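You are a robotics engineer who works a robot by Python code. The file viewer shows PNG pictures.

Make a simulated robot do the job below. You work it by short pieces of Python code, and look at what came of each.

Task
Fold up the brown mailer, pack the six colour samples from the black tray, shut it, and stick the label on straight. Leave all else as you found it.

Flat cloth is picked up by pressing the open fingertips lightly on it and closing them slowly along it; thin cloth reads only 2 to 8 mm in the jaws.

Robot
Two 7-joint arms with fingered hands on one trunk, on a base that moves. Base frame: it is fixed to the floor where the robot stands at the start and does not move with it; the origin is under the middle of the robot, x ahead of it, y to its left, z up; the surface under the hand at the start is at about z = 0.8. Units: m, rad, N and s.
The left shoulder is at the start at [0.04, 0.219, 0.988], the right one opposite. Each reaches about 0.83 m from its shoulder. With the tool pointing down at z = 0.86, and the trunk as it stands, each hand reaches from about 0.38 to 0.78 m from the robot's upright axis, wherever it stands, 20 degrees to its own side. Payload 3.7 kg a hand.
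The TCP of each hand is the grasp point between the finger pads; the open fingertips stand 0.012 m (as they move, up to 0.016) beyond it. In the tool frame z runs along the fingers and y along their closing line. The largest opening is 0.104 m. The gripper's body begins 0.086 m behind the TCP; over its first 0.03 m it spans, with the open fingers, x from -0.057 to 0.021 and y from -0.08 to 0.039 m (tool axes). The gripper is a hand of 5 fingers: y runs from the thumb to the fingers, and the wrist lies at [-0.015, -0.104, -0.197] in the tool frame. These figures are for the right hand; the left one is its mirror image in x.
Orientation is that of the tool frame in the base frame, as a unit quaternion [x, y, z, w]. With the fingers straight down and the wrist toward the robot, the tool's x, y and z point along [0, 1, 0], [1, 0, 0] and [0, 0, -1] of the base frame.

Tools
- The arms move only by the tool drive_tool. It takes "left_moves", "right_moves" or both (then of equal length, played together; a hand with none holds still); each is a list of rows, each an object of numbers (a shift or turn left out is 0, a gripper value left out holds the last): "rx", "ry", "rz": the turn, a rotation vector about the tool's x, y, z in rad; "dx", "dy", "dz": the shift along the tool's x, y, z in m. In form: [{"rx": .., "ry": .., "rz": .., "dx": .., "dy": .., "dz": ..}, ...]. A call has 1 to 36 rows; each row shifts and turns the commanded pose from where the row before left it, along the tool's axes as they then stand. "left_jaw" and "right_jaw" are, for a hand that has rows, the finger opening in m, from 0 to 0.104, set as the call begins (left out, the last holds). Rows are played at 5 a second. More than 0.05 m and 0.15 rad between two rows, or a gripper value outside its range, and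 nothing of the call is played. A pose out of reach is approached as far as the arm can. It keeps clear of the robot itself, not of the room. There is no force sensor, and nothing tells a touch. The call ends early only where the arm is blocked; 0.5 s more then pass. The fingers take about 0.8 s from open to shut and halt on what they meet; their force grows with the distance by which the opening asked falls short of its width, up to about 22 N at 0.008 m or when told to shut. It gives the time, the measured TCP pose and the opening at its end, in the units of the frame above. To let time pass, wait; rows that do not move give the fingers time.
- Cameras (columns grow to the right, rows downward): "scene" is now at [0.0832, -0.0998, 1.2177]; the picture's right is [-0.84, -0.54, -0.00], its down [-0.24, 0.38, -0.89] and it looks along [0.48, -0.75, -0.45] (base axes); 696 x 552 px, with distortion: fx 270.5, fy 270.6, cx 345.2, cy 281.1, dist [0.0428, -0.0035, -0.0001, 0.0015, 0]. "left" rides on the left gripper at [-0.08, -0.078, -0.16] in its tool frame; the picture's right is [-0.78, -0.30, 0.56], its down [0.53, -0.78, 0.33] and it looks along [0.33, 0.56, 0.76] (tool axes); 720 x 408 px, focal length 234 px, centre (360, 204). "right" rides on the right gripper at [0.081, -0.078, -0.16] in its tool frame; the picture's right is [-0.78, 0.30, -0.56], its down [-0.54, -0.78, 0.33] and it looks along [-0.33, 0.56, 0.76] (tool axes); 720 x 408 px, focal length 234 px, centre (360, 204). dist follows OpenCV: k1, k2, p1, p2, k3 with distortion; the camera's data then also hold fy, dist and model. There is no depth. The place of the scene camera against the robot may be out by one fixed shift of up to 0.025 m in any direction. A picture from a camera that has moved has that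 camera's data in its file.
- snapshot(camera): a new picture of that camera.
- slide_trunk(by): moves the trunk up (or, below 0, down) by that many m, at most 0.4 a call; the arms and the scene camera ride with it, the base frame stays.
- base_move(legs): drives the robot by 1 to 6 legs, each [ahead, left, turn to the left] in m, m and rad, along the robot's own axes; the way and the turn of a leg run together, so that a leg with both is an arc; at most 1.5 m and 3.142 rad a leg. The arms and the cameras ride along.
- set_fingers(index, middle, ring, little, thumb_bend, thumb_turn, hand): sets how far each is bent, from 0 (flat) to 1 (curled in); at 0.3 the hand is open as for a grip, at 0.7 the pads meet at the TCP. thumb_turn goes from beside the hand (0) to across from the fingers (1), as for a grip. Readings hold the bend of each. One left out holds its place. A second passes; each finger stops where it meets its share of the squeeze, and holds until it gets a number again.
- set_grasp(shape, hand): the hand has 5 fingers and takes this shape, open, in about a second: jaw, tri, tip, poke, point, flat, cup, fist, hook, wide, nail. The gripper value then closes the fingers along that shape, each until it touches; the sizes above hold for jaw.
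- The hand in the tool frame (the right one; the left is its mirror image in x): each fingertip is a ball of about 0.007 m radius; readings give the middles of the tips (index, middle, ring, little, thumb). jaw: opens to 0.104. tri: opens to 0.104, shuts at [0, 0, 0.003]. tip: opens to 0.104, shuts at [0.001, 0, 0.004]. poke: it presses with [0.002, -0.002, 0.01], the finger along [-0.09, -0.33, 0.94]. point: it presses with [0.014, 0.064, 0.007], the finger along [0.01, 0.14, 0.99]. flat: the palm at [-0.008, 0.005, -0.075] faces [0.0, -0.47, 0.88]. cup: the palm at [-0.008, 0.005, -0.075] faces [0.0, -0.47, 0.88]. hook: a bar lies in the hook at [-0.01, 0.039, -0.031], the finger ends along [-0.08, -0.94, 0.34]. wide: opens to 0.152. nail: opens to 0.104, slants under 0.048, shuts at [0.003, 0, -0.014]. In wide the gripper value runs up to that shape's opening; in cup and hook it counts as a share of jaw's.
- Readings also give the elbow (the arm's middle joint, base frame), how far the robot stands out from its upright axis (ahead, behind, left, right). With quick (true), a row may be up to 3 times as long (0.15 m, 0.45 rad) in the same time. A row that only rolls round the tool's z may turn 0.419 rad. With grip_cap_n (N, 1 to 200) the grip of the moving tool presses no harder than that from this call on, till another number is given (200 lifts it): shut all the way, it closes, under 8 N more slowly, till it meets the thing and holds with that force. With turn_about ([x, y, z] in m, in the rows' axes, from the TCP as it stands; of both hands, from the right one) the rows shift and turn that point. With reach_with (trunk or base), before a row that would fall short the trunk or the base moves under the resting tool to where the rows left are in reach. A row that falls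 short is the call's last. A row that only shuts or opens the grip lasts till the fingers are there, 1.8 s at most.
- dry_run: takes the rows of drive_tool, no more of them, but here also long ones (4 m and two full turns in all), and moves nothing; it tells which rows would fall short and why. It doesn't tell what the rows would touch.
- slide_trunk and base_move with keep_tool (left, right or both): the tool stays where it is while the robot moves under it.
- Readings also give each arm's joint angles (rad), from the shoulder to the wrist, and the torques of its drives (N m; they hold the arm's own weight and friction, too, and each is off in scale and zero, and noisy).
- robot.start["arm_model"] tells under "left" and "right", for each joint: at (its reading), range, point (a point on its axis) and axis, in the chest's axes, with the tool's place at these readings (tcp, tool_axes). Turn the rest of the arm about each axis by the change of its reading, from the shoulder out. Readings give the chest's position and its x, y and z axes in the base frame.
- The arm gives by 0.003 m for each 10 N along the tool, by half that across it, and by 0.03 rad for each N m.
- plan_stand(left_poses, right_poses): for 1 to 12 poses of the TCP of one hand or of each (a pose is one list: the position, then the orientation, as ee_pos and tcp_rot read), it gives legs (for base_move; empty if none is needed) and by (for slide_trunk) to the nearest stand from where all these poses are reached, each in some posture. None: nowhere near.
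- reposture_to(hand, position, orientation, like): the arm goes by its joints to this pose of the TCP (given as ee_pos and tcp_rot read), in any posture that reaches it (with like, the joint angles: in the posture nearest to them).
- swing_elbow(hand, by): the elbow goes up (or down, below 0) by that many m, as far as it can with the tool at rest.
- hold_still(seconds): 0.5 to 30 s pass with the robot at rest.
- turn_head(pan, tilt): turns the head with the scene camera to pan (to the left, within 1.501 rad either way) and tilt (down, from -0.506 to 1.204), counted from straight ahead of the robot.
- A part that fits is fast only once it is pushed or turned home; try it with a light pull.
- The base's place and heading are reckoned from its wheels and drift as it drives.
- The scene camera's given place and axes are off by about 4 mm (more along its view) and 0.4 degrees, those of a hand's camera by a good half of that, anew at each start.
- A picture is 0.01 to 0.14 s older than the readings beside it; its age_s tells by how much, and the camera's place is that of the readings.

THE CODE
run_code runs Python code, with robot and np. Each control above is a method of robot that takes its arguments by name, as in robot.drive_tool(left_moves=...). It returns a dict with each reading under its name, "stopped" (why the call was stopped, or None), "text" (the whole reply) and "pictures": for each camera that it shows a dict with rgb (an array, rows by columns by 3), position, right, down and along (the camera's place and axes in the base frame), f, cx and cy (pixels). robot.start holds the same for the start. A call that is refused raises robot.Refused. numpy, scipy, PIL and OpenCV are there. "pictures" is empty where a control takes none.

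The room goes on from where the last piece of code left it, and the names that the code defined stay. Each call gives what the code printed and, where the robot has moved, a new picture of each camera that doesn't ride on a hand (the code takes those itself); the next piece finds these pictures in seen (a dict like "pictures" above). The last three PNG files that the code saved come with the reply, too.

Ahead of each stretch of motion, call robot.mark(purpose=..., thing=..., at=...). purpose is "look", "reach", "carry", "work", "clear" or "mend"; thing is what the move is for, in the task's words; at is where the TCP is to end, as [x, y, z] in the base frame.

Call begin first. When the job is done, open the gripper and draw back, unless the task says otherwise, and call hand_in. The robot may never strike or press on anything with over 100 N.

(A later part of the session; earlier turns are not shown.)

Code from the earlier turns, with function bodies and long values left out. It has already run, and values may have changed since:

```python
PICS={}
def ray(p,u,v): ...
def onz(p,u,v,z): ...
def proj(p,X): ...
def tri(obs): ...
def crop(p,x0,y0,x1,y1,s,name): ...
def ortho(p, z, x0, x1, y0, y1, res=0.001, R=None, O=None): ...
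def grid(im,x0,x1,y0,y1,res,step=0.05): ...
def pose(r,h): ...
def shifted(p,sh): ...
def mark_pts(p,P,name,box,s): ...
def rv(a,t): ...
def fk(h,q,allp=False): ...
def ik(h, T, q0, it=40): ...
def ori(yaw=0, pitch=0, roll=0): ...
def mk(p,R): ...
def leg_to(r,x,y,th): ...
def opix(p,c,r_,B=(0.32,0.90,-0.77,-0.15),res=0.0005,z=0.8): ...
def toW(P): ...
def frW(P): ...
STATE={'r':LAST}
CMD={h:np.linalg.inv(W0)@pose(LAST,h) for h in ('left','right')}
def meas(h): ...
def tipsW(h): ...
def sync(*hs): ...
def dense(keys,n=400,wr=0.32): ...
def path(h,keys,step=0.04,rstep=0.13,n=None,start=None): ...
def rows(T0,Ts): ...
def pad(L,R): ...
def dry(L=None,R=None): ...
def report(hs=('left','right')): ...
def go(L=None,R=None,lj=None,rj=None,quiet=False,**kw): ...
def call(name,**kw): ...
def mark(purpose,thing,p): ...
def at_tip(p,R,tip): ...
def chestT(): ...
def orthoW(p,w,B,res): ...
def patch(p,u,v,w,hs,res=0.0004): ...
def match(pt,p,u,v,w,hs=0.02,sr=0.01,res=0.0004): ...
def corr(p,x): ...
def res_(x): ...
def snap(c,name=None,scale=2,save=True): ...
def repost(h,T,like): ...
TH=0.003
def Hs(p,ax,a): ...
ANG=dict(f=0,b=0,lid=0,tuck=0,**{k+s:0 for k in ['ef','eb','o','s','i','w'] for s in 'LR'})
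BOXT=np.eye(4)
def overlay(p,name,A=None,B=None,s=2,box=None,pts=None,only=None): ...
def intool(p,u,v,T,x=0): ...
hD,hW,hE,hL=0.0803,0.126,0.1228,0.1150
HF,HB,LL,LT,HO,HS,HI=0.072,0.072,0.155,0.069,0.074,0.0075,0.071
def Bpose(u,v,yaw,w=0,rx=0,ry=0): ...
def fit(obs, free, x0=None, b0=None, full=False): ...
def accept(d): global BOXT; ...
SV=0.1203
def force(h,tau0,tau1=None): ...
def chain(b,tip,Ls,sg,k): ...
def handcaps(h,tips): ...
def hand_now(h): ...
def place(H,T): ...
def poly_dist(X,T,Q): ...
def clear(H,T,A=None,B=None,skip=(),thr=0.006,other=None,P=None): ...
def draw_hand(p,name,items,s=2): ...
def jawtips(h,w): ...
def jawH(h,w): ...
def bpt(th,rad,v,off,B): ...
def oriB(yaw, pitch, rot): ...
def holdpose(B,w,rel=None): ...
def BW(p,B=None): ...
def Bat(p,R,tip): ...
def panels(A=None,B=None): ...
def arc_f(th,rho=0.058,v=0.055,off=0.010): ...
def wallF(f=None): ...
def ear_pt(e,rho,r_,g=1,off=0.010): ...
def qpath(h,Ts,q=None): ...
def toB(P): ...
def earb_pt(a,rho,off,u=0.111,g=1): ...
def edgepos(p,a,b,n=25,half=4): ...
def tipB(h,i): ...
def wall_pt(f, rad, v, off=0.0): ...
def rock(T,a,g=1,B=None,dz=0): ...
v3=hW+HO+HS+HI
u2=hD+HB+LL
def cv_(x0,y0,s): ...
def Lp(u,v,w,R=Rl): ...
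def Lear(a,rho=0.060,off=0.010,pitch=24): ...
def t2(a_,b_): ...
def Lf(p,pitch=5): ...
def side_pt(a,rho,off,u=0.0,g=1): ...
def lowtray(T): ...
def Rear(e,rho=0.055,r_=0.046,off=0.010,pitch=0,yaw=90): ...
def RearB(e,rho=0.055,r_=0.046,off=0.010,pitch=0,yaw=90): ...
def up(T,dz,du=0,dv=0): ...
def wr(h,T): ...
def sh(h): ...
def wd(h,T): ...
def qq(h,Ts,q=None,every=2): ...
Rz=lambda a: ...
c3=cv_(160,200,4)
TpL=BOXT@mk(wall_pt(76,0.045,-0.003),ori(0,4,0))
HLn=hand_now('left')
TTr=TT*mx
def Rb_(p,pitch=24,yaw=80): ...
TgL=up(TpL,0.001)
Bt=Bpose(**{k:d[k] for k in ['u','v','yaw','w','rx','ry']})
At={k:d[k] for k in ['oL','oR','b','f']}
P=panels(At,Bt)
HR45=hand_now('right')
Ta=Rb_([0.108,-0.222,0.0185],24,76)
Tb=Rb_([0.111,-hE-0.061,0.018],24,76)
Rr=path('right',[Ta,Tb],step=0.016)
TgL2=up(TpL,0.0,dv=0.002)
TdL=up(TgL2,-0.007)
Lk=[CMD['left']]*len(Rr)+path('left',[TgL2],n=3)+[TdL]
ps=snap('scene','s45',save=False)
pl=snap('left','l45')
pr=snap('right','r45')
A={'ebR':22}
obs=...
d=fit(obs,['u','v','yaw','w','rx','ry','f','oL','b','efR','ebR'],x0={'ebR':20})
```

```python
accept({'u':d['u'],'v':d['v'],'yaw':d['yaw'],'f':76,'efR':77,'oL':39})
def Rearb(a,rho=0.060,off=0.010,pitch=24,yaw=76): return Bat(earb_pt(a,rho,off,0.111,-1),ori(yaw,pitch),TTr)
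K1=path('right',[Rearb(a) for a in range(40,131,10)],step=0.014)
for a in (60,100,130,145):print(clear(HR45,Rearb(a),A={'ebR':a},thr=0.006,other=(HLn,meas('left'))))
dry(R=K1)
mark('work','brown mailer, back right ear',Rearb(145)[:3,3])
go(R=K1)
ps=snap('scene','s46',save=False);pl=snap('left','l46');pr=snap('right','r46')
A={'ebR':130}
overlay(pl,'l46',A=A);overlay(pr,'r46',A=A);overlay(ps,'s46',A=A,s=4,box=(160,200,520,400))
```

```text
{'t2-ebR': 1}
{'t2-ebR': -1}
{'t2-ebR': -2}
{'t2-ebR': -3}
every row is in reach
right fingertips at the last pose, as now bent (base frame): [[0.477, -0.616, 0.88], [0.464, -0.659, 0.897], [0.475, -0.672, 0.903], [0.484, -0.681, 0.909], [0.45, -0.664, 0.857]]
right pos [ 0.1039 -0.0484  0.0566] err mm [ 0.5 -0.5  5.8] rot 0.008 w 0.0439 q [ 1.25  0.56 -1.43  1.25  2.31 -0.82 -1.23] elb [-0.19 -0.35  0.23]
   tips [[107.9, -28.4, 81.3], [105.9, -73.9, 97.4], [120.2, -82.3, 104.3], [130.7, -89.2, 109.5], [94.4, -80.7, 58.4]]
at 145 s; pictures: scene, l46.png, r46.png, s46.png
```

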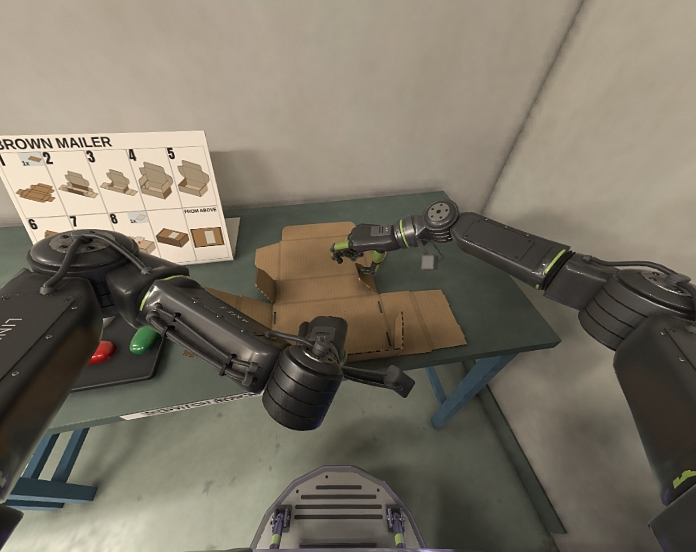

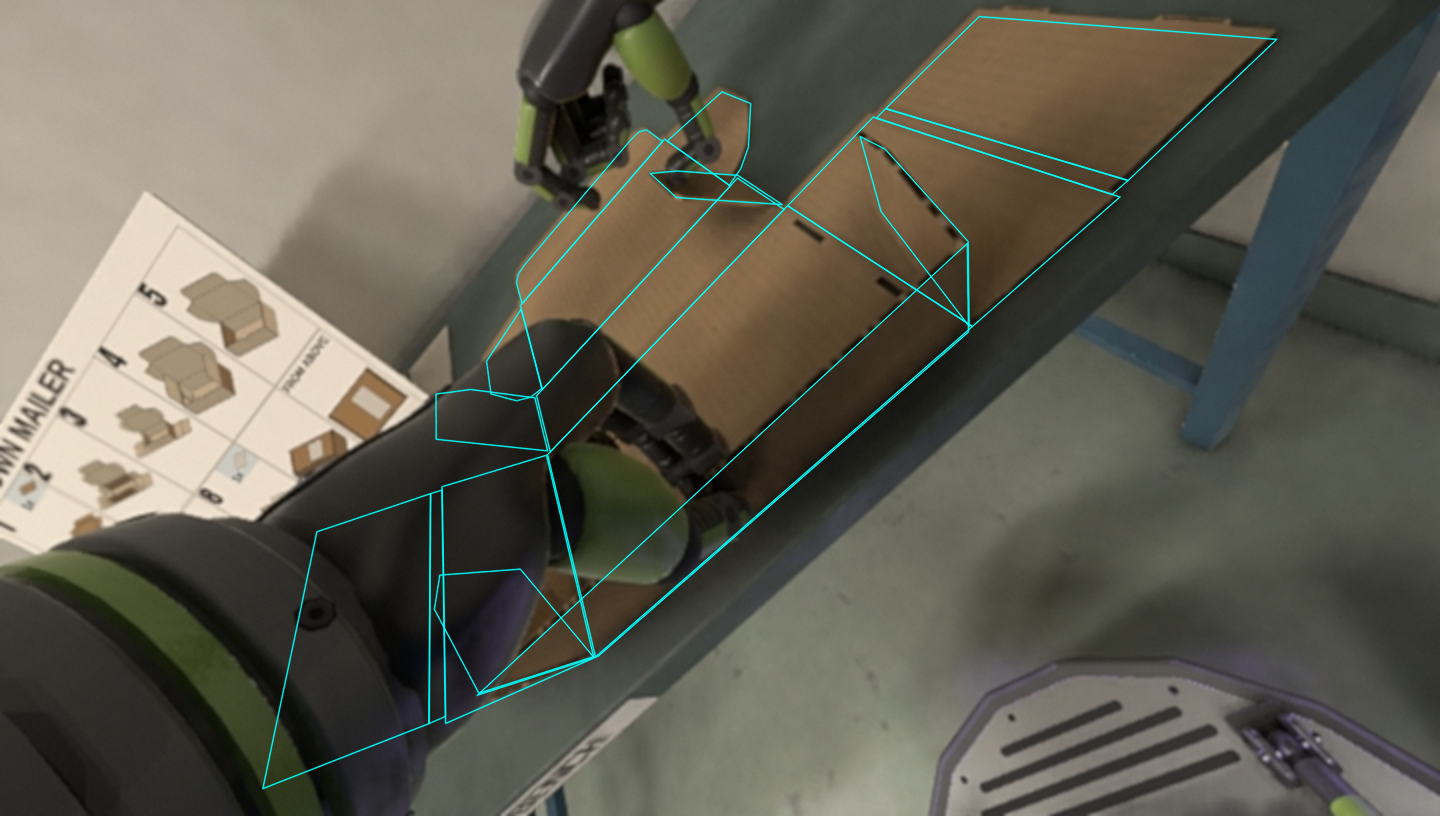

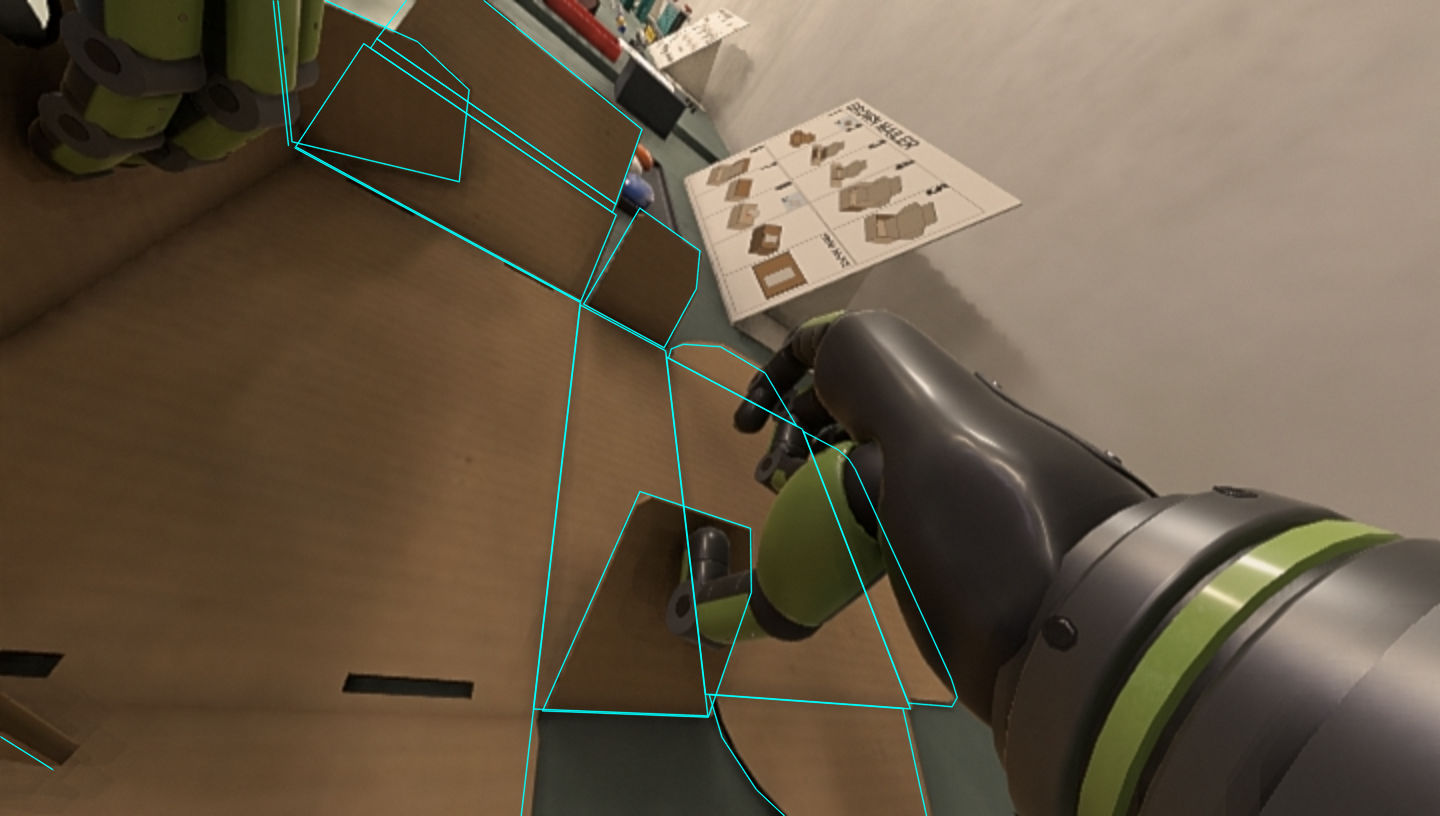

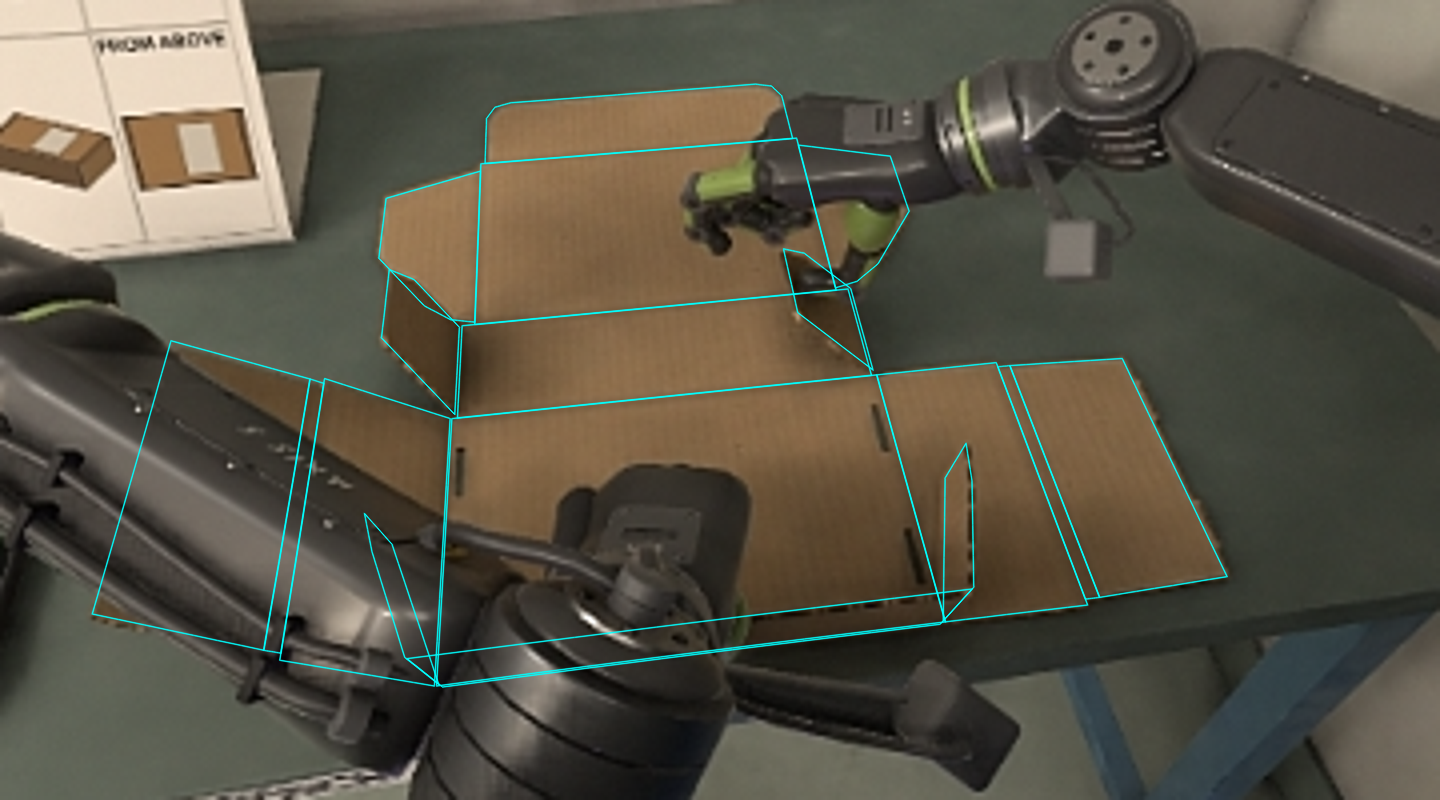

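```python
def earpinch(b,rho=0.056,r_=0.034,v=-0.1245):
    t=np.radians(b);return np.array([hD+r_*np.cos(t)-rho*np.sin(t),v,0.001+r_*np.sin(t)+rho*np.cos(t)])
def lean(b):return 2+b*30/92
def Rw(b,**k):return BOXT@mk(earpinch(b,**k),oriB(90,4,lean(b)))
K1=path('right',[up(Rearb(138),-0.002),up(Rearb(146),-0.003)],step=0.012)
Rpre=BOXT@mk([0.114,-0.128,0.070],oriB(87,8,2))
K2=path('right',[Rearb(a,0.061) for a in (130,112,95)]+[Rpre],step=0.025,start=K1[-1])
for T in K2:print(np.round(T[:3,3],3),clear(HR45,T,A={'ebR':73},thr=0.004))
HR104j=jawH('right',0.104);HR0=jawH('right',0.003)
print('open',clear(HR104j,Rpre,A={'ebR':73},thr=0.015),clear(HR104j,Rw(0),A={'ebR':73},thr=0.015))
arc=[Rw(b) for b in range(0,93,4)]
for b in (0,24,48,72,84,92):print(b,clear(HR0,Rw(b),A={'ebR':88,'b':b},thr=0.012,other=(HLn,meas('left'))))
qq('right',K1+K2+arc,every=4)
dry(R=K1+K2+arc[::2]);
```

```text
[ 0.103 -0.049  0.053] {}
[ 0.103 -0.07   0.059] {'t1-ebR': -5, 't2-ebR': -1}
[ 0.103 -0.092  0.061] {'t1-ebR': 1, 't2-ebR': -8}
[ 0.1   -0.109  0.065] {'t2-ebR': -1}
[ 0.098 -0.115  0.068] {}
[ 0.096 -0.116  0.07 ] {}
open {} {}
0 {'i1-ebR': 11, 'i2-ebR': 2, 'm2-ebR': 2, 'r2-ebR': 3, 'l2-ebR': 12, 't1-ebR': 1, 't2-ebR': -1}
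24 {'i1-ebR': 11, 'i2-ebR': 2, 'm1-ebR': 12, 'm2-ebR': 2, 'r2-ebR': 2, 'l2-ebR': 8, 't1-ebR': 1, 't2-ebR': -1}
48 {'i1-ebR': 11, 'i2-ebR': 2, 'm1-ebR': 12, 'm2-ebR': 2, 'r1-ebR': 12, 'r2-ebR': 2, 'l2-ebR': 6, 't1-ebR': 1, 't2-ebR': -1}
72 {'i1-ebR': 11, 'i2-ebR': 2, 'm1-ebR': 12, 'm2-ebR': 2, 'r1-ebR': 11, 'r2-ebR': 2, 'l2-ebR': 3, 't1-ebR': 1, 't2-ebR': -1}
84 {'i1-ebR': 11, 'i2-ebR': 2, 'm1-ebR': 12, 'm2-ebR': 2, 'r1-ebR': 11, 'r2-ebR': 2, 'l1-ebR': 12, 'l2-ebR': 3, 't1-ebR': 1, 't2-ebR': -1}
92 {'t0-efR': 1, 't1-efR': 8, 'i1-ebR': 11, 'i2-ebR': 2, 'm1-ebR': 12, 'm2-ebR': 2, 'r1-ebR': 11, 'r2-ebR': 2, 'l1-ebR': 10, 'l2-ebR': 3, 't1-ebR': 1, 't2-ebR': -1}
0 [ 0.104 -0.041  0.044] wd 0.521 [ 1.23  0.55 -1.43  1.24  2.3  -0.81 -1.25]  margin 0.56
4 [ 0.103 -0.092  0.061] wd 0.523 [ 1.25  0.63 -1.4   1.22  2.34 -0.93 -1.3 ]  margin 0.52
8 [ 0.097 -0.113  0.057] wd 0.539 [ 1.43  0.52 -1.55  1.11  2.16 -1.17 -1.29]  margin 0.71
12 [ 0.08  -0.113  0.064] wd 0.505 [ 1.44  0.63 -1.56  1.33  2.1  -1.04 -1.24]  margin 0.76
16 [ 0.062 -0.112  0.067] wd 0.47 [ 1.44  0.72 -1.57  1.52  2.02 -0.93 -1.19]  margin 0.84
20 [ 0.044 -0.112  0.064] wd 0.437 [ 1.43  0.81 -1.59  1.68  1.93 -0.81 -1.15]  margin 0.83
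24 [ 0.027 -0.112  0.056] wd 0.406 [ 1.41  0.88 -1.63  1.82  1.81 -0.69 -1.11]  margin 0.69
28 [ 0.013 -0.112  0.044] wd 0.382 [ 1.39  0.94 -1.67  1.93  1.66 -0.56 -1.05]  margin 0.59
31 [ 0.005 -0.112  0.033] wd 0.368 [ 1.35  0.97 -1.7   1.98  1.52 -0.48 -1.  ]  margin 0.53
every row is in reach
right fingertips at the last pose, as now bent (base frame): [[0.357, -0.643, 0.855], [0.341, -0.675, 0.886], [0.35, -0.682, 0.901], [0.356, -0.685, 0.913], [0.343, -0.701, 0.852]]
at 145 s; pictures: scene
```

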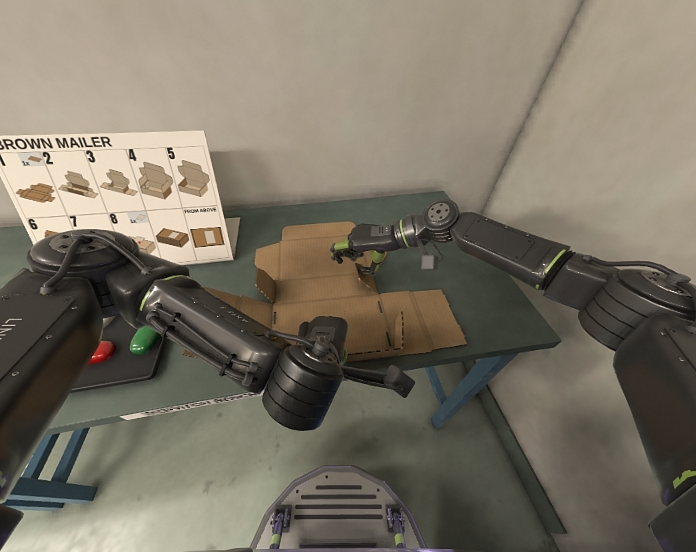

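```python
def lean(b):return 2+b*24/92
go(R=K1)
mark('reach','brown mailer, back right ear',Rw(0)[:3,3])
go(R=K2,quiet=True)
call('set_grasp',shape='jaw',hand='right');report(['right'])
ps=snap('scene','s47',save=False);pl=snap('left','l47');pr=snap('right','r47')
ANG['ebR']=72
overlay(pl,'l47');overlay(pr,'r47')
print(92,clear(HR0,Rw(92),A={'ebR':88,'b':92},thr=0.02))
```

```text
right pos [ 0.1046 -0.0349  0.0406] err mm [ 0.9 -0.3  3.3] rot 0.008 w 0.0447 q [ 1.25  0.53 -1.46  1.24  2.33 -0.78 -1.25] elb [-0.18 -0.34  0.23]
   tips [[108.5, -14.9, 65.3], [106.6, -60.4, 81.4], [120.9, -68.9, 88.3], [131.3, -75.7, 93.5], [94.3, -67.5, 41.3]]
right pos [ 0.0943 -0.1176  0.073 ] err mm [-2.  -1.2  3. ] rot 0.011 w 0.0931 q [ 1.42  0.57 -1.52  1.16  2.2  -1.13 -1.27] elb [-0.18 -0.36  0.28]
   tips [[92.7, -61.7, 78.0], [108.8, -66.4, 77.4], [126.3, -66.2, 81.2], [140.8, -74.1, 97.0], [90.0, -175.5, 61.6]]
92 {'i2-base': 17, 'l2-b': 16, 'l2-lid': 18, 't0-efR': 7, 't1-efR': 13, 'i0-ebR': 19, 'i1-ebR': 11, 'i2-ebR': 2, 'm0-ebR': 20, 'm1-ebR': 12, 'm2-ebR': 2, 'r0-ebR': 20, 'r1-ebR': 11, 'r2-ebR': 2, 'l1-ebR': 9, 'l2-ebR': 3, 't1-ebR': 1, 't2-ebR': -1, 'i2-oR': 19, 't2-oR': 20, 'l2-wR': 19}
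at 150 s; pictures: scene, l47.png, r47.png
```

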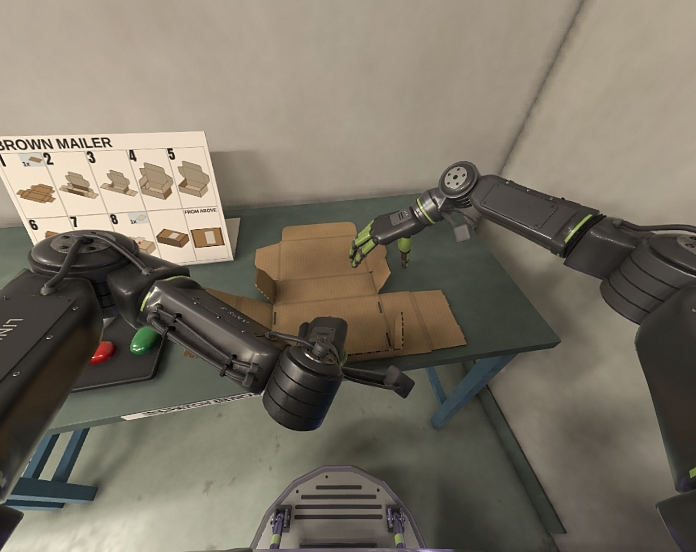

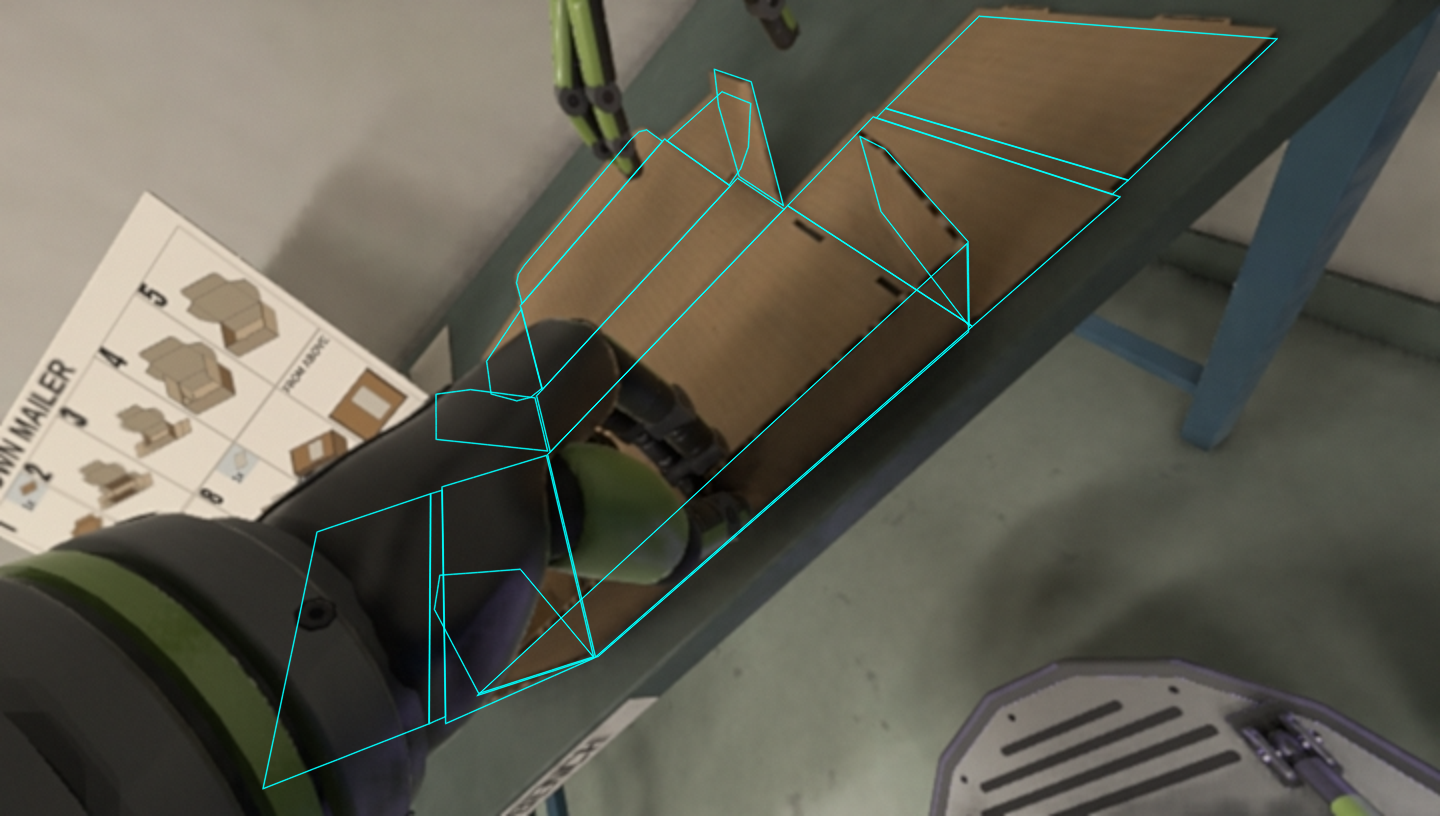

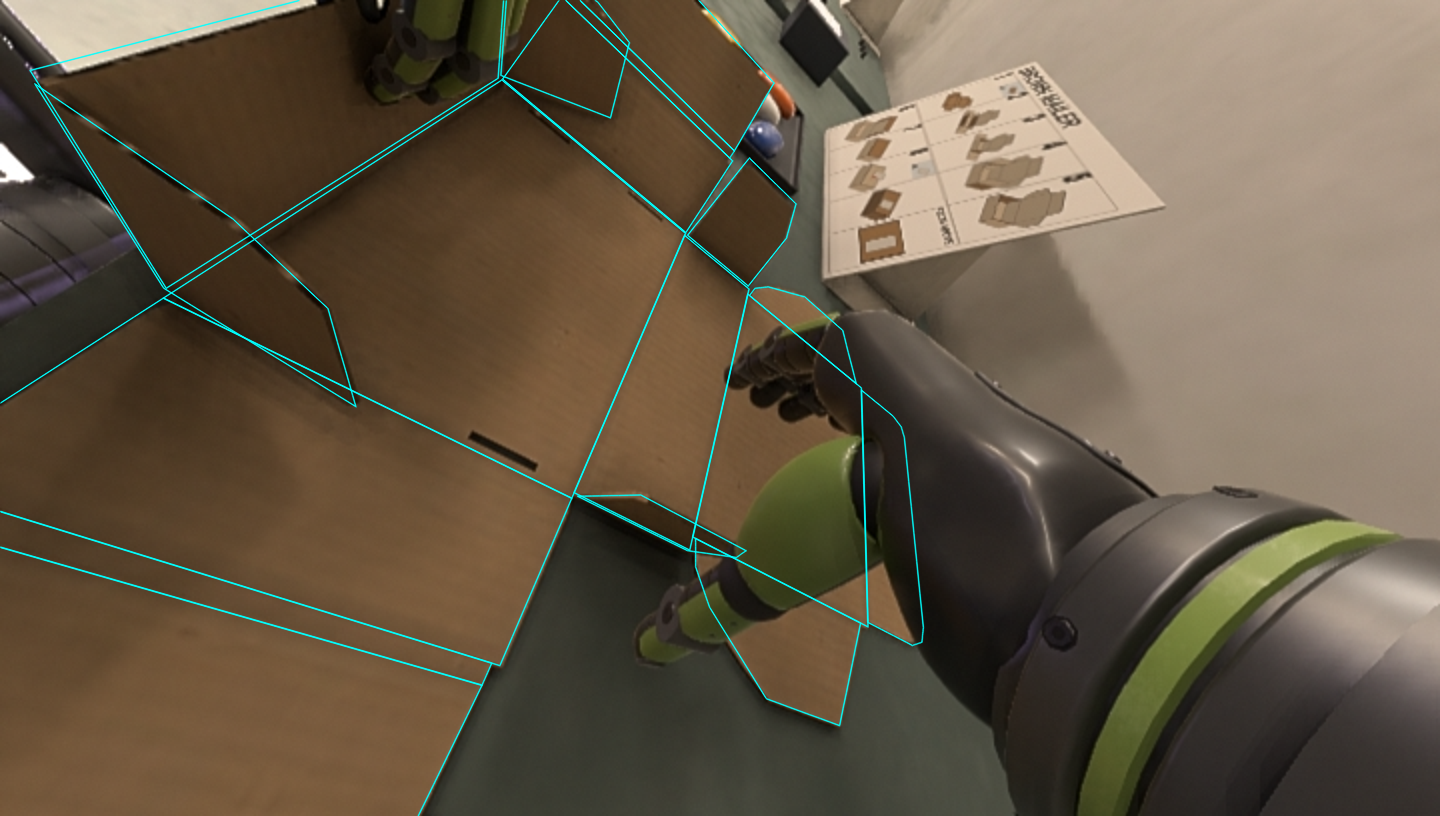

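```python
Rp0=up(Rw(0),0.001)
go(R=path('right',[Rp0],n=2),rj=0.045,quiet=True)
go(R=[Rp0],rj=0.0,grip_cap_n=11)
print([np.round(tipB('right',i)*1e3,1) for i in range(5)])
tauR0=np.array(STATE['r']['right_joint torques'])
pl=snap('left','l48');overlay(pl,'l48',A={'ebR':88})
```

```text
right pos [ 0.0963 -0.1132  0.0604] err mm [-0.3 -0.2  2.4] rot 0.01 w 0.0004 q [ 1.44  0.52 -1.55  1.13  2.15 -1.16 -1.28] elb [-0.17 -0.34  0.28]
   tips [[90.8, -108.4, 56.3], [108.1, -109.0, 58.0], [124.1, -108.5, 61.8], [139.0, -113.2, 74.0], [96.8, -122.4, 57.0]]
[array([ 108.4, -120. ,   56.3]), array([ 125.7, -120.4,   58. ]), array([ 141.7, -119.7,   61.8]), array([ 156.7, -124.2,   74. ]), array([ 114.6, -133.9,   57. ])]
at 155 s; pictures: scene, l48.png
```

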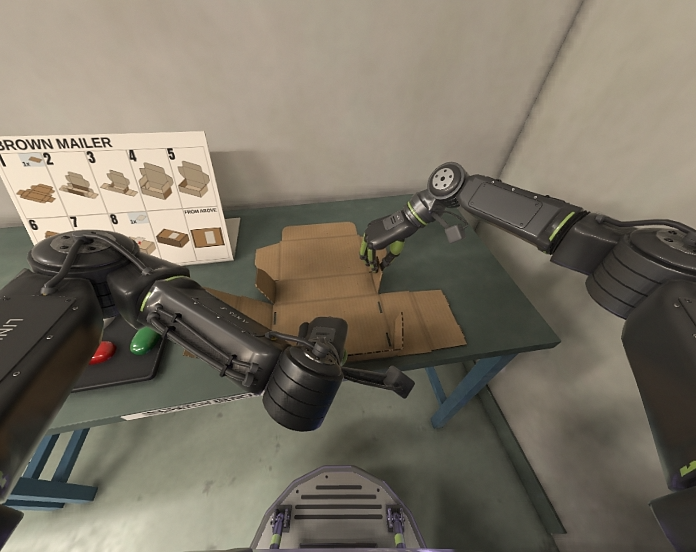

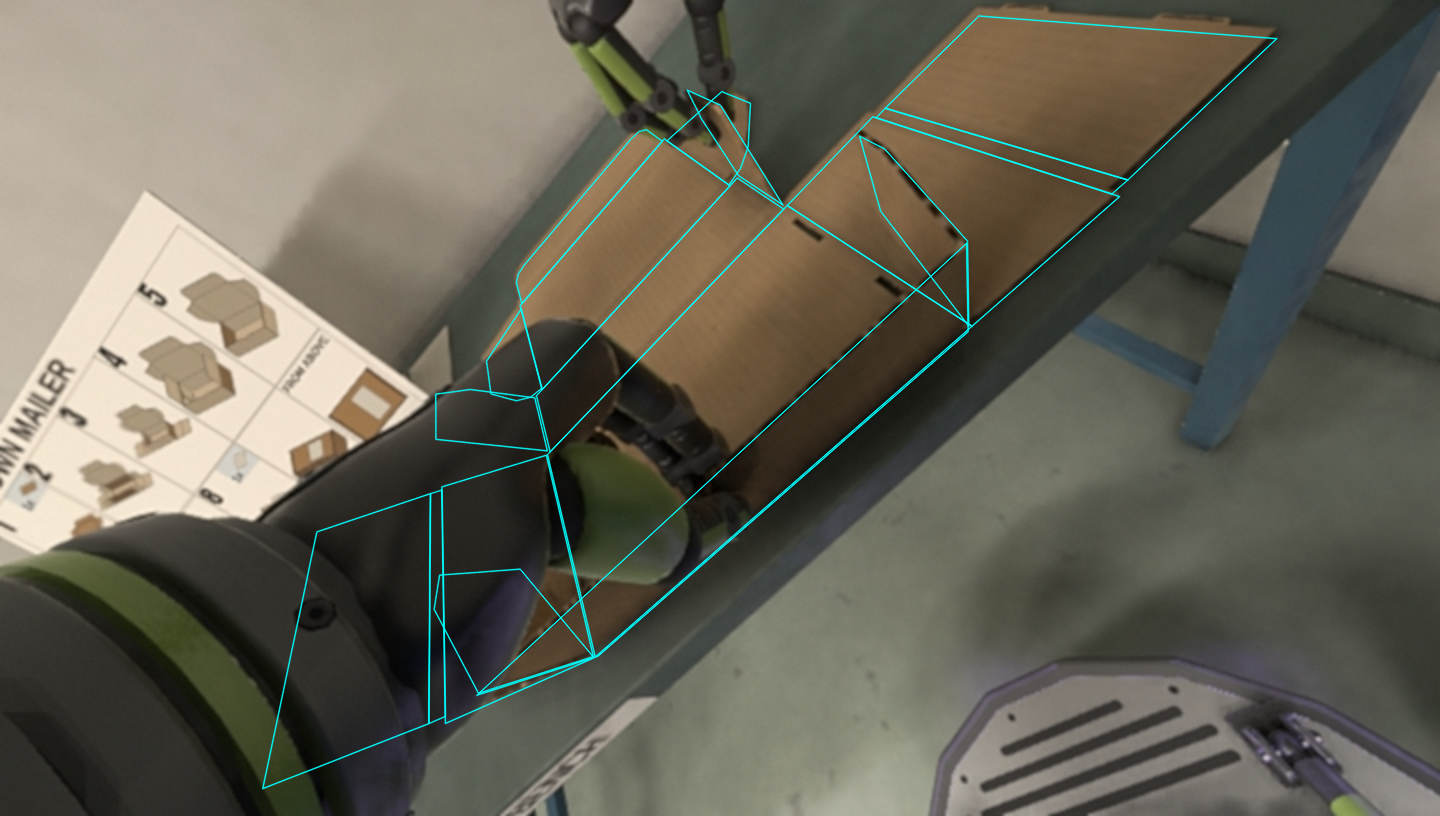

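```python
PP=np.array([-0.001,0,0.0035])
def Rw(b,rho=0.0545,r_=0.035,v=-0.1245):return BOXT@at_tip(earpinch(b,rho,r_,v),oriB(90,4,lean(b)),PP)
mark('work','brown mailer, back wall',Rw(72)[:3,3])
go(R=[Rw(b) for b in range(6,43,6)])
print(force('right',tauR0),[np.round(tipB('right',i)*1e3,1) for i in range(5)])
ps=snap('scene','s49',save=False);pl=snap('left','l49');pr=snap('right','r49')
A={'ebR':88,'b':42}
overlay(pl,'l49',A=A);overlay(pr,'r49',A=A);overlay(ps,'s49',A=A,s=4,box=(160,160,520,400))
```

```text
right pos [ 0.0529 -0.1147  0.0727] err mm [ 2.5 -2.2  4.6] rot 0.019 w 0.0 q [ 1.47  0.76 -1.6   1.6   2.   -0.88 -1.15] elb [-0.22 -0.4   0.29]
   tips [[47.7, -109.7, 66.0], [64.9, -110.6, 72.7], [80.5, -111.5, 78.7], [92.0, -114.7, 94.6], [55.7, -123.4, 70.3]]
[-6.8911  1.5615 -3.3706] [array([  65.4, -122. ,   66. ]), array([  82.6, -122.6,   72.7]), array([  98.2, -123.3,   78.7]), array([ 109.7, -126.3,   94.6]), array([  73.5, -135.5,   70.3])]
at 157 s; pictures: scene, l49.png, r49.png, s49.png
```

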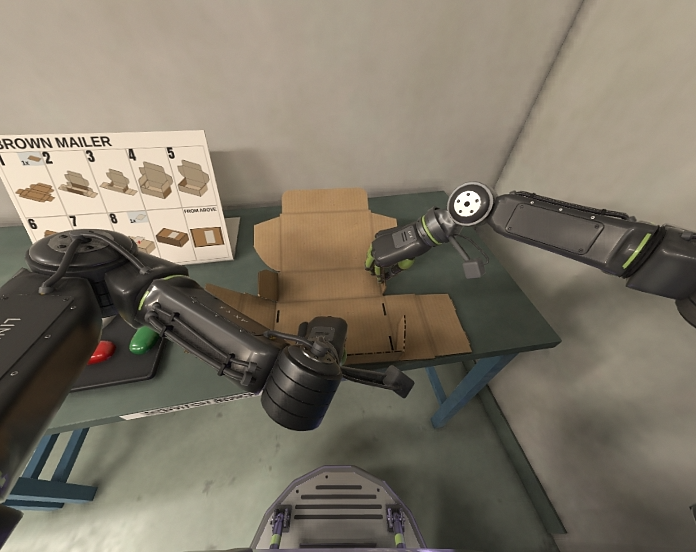

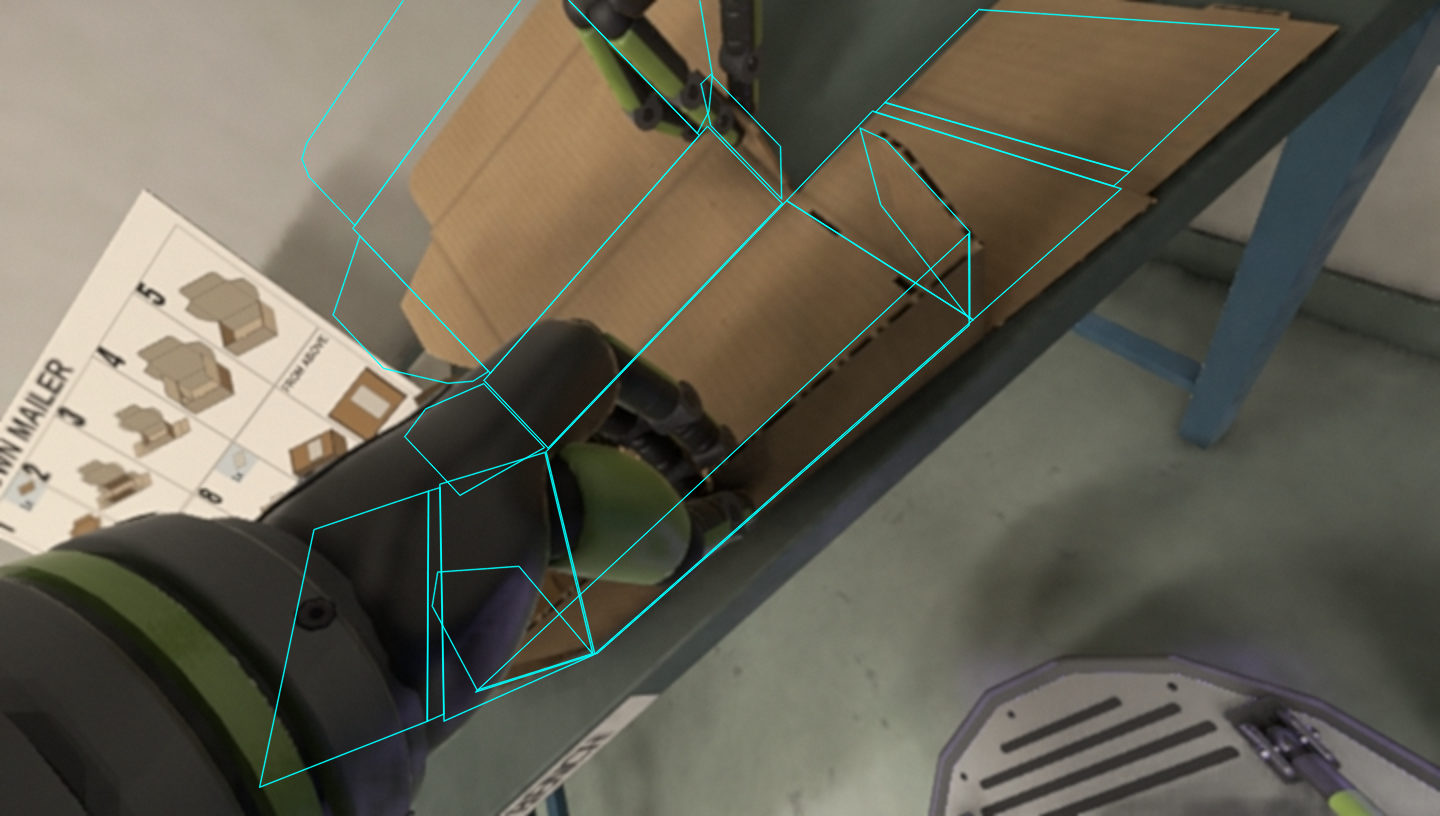

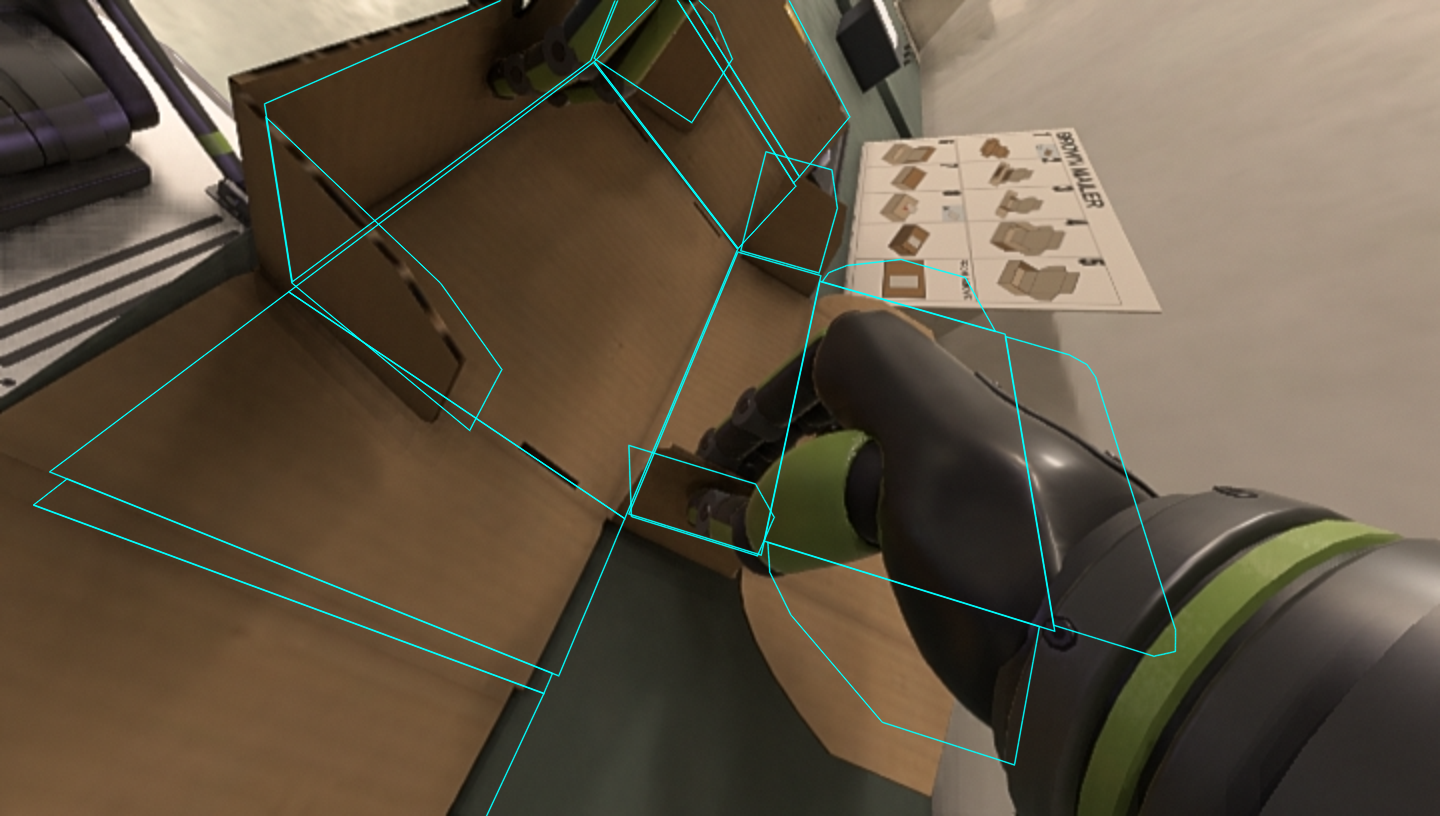

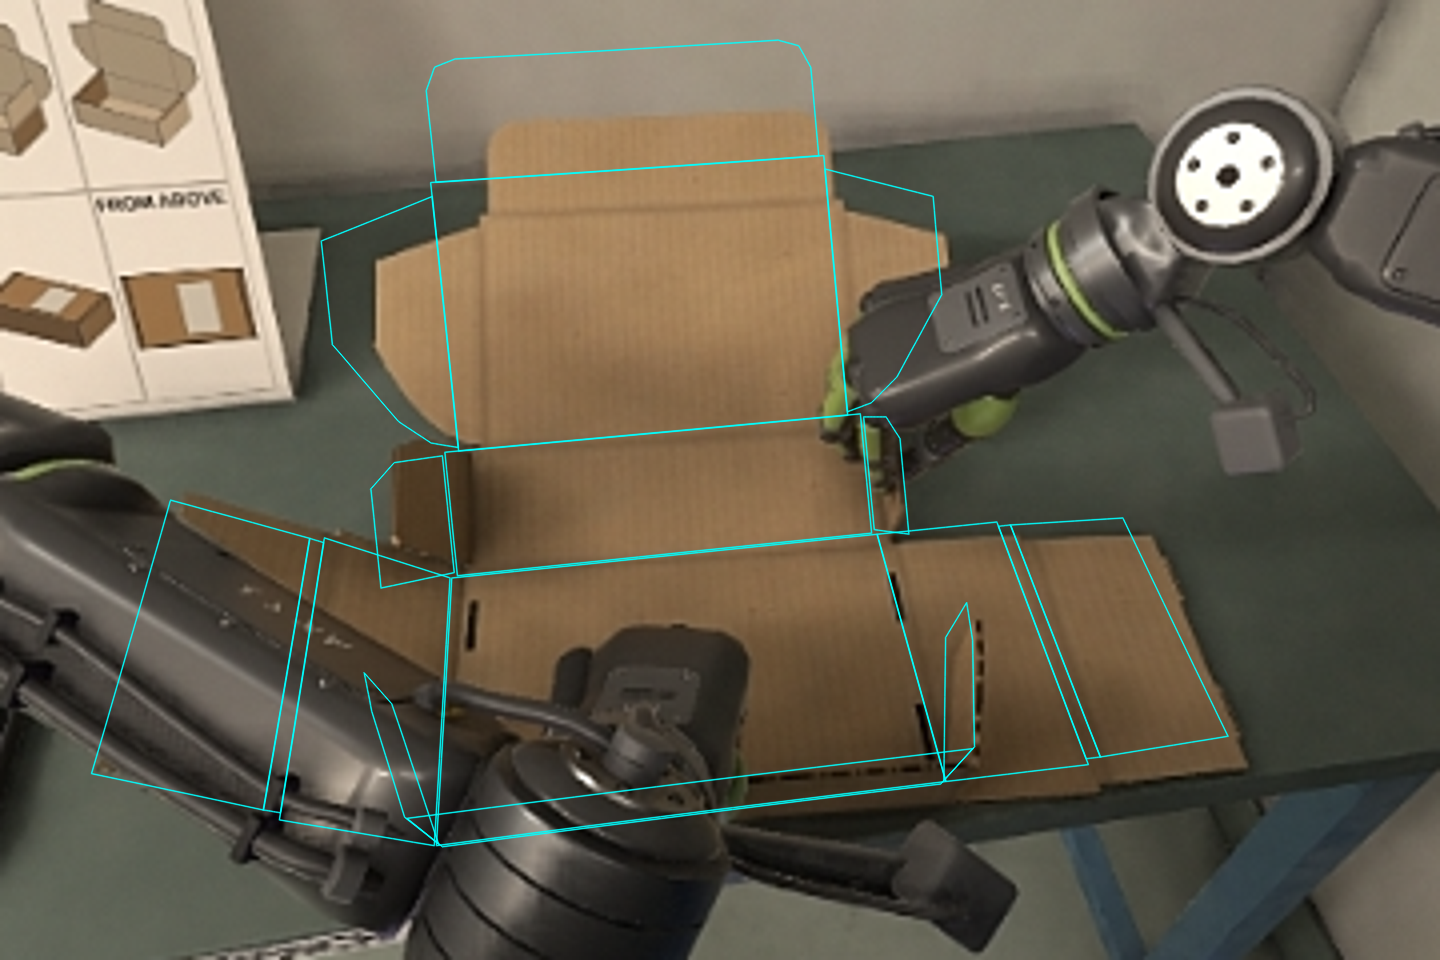

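```python
c4=cv_(160,160,4)
obs=[('l49','base',(0.0585,-SV,TH),813,212),('l49','base',(0.0265,-SV,TH),839,234),('l49','iR',(-0.0737,-v3),1339,27),('l49','oR',(-hD,-hW-HO),1158,201),('l49','f',(-hD-HF,-hE),980,243),('l49','wL',(hD+HB+0.126,hL+0.064),402,303),
('r49','base',(0.0585,-SV,TH),577,485),('r49','base',(0.0265,-SV,TH),523,445),('r49','oR',(hD,-hW-HO),515,686),('r49','efR',(-hD-0.054,-hE-0.075),462,360),('r49','f',(-hD-HF,-hE),232,78),('r49','wR',(hD+HB+0.067,-hL-0.064),831,754),
('s49','base',(0.0585,-SV,TH),*c4(891,574)),('s49','base',(0.0265,-SV,TH),*c4(901,622)),('s49','base',(-0.0265,-SV,TH),*c4(919,705)),('s49','base',(-0.0585,-SV,TH),*c4(931,762)),('s49','iR',(0.0737,-v3),*c4(1153,535)),('s49','iR',(-0.0737,-v3),*c4(1247,769)),('s49','iL',(0.0737,v3),*c4(184,493)),('s49','base',(0.0585,SV,TH),*c4(474,601)),('s49','base',(0.0265,SV,TH),*c4(471,649)),('s49','lid',(u2,0.112),*c4(487,214)),('s49','lid',(u2,-0.112),*c4(836,199)),('s49','wL',(hD+HB+0.126,hL+0.064),*c4(376,261)),('s49','wR',(hD+HB+0.126,-hL-0.064),*c4(947,236))]
d=fit(obs,['u','v','yaw','w','rx','ry','f','oL','oR','b','lid','efR'],x0={'b':25})
Bt=Bpose(**{k:d[k] for k in ['u','v','yaw','w','rx','ry']});At={k:d[k] for k in ['oL','oR','b','f','lid']};At['ebR']=88
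P=panels(At,Bt);print(np.round(P['base'][1]*1e3).tolist())
K=P['b'][0];print([np.round((np.linalg.inv(K)@np.r_[t,1])[:3]*1e3,1) for t in tipsW('right')])
overlay(PICS['r49'],'r49',A=At,B=Bt)
```

```text
{'u': -0.0198, 'v': 0.0087, 'yaw': -3.9309, 'w': -0.0003, 'rx': 0.0622, 'ry': -0.7193, 'f': 79.7126, 'oL': 35.4369, 'oR': 1.0239, 'b': 33.3868, 'lid': -9.9619, 'efR': 77.0273} res [-0.   0.2  1.2  0.1  2.1  1.3 -0.4 -0.3  1.6  0.9 -0.6  1.  -0.6  1.3
 -0.6  1.1  2.5  0.6  0.9  1.5  0.9 -1.4 -0.5 -0.7 -0.  -0.1 -0.2 -0.5
 -0.3 -0.3 -0.3 -0.5 -1.3  0.4 -0.9 -0.3  0.2  0.1 -0.4 -0.6 -0.9 -0.5
 -0.3  0.   0.4  0.3  0.1 -0.4 -0.3 -0.1]
[[-109.0, -111.0, 0.0], [52.0, -123.0, 2.0], [69.0, 129.0, 2.0], [-91.0, 140.0, 0.0]]
[array([ 111.4, -113.5,   57.3]), array([ 129.3, -113.1,   53.2]), array([ 145.7, -112.9,   49.5]), array([ 164.2, -115.4,   56.1]), array([ 121.1, -126.5,   55.9])]
at 157 s; pictures: r49.png
```

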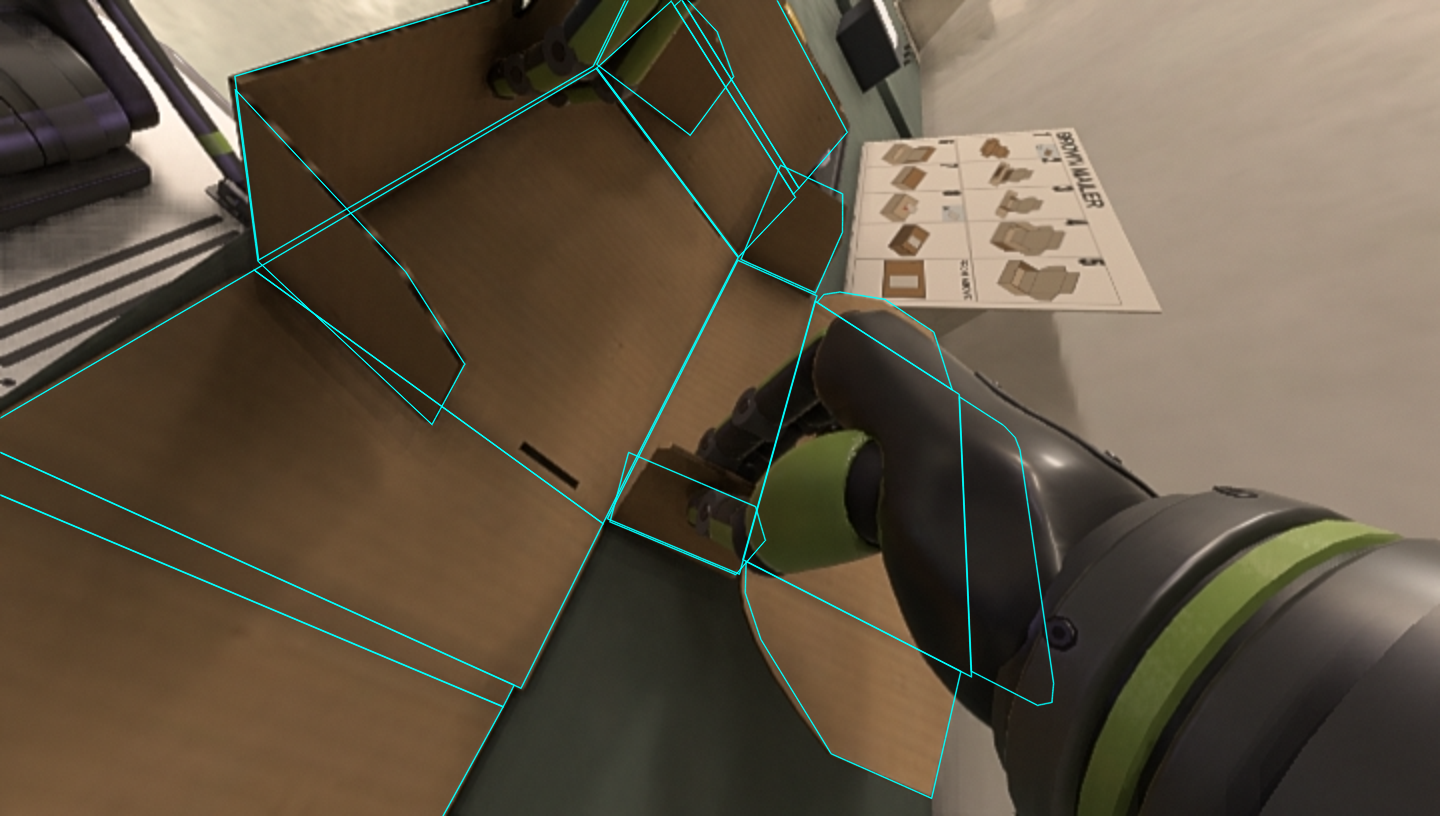

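```python
accept({'u':d['u'],'v':d['v'],'yaw':d['yaw'],'f':78,'lid':-8,'oL':38,'ebR':90})
def Rw(b,rho=0.053,r_=0.039,v=-0.1225):return BOXT@at_tip(earpinch(b,rho,r_,v),oriB(91,4,lean(b)),PP)
print(CMD['right'][:3,3],Rw(36)[:3,3])
go(R=[Rw(b) for b in (42,48,54,60,66,72,75)])
print([np.round(tipB('right',i)*1e3,1) for i in range(5)])
ps=snap('scene','s50',save=False);pl=snap('left','l50');pr=snap('right','r50')
A={'b':72}
overlay(pl,'l50',A=A);overlay(pr,'r50',A=A);overlay(ps,'s50',A=A,s=4,box=(160,120,520,400))
```

```text
[ 0.0504 -0.1126  0.0681] [ 0.0506 -0.1192  0.07  ]
right pos [ 0.0102 -0.1153  0.0583] err mm [1.6 1.  3. ] rot 0.017 w 0.0 q [ 1.48  0.93 -1.69  1.91  1.74 -0.64 -0.97] elb [-0.26 -0.43  0.29]
   tips [[7.8, -110.2, 53.1], [22.3, -111.7, 60.0], [36.8, -113.1, 68.4], [45.6, -116.6, 85.8], [11.4, -124.3, 55.0]]
[array([  35.7, -116.8,   53.1]), array([  50.3, -117.2,   60. ]), array([  64.8, -117.6,   68.4]), array([  73.9, -120.5,   85.8]), array([  40.3, -130.6,   55. ])]
at 159 s; pictures: scene, l50.png, r50.png, s50.png
```

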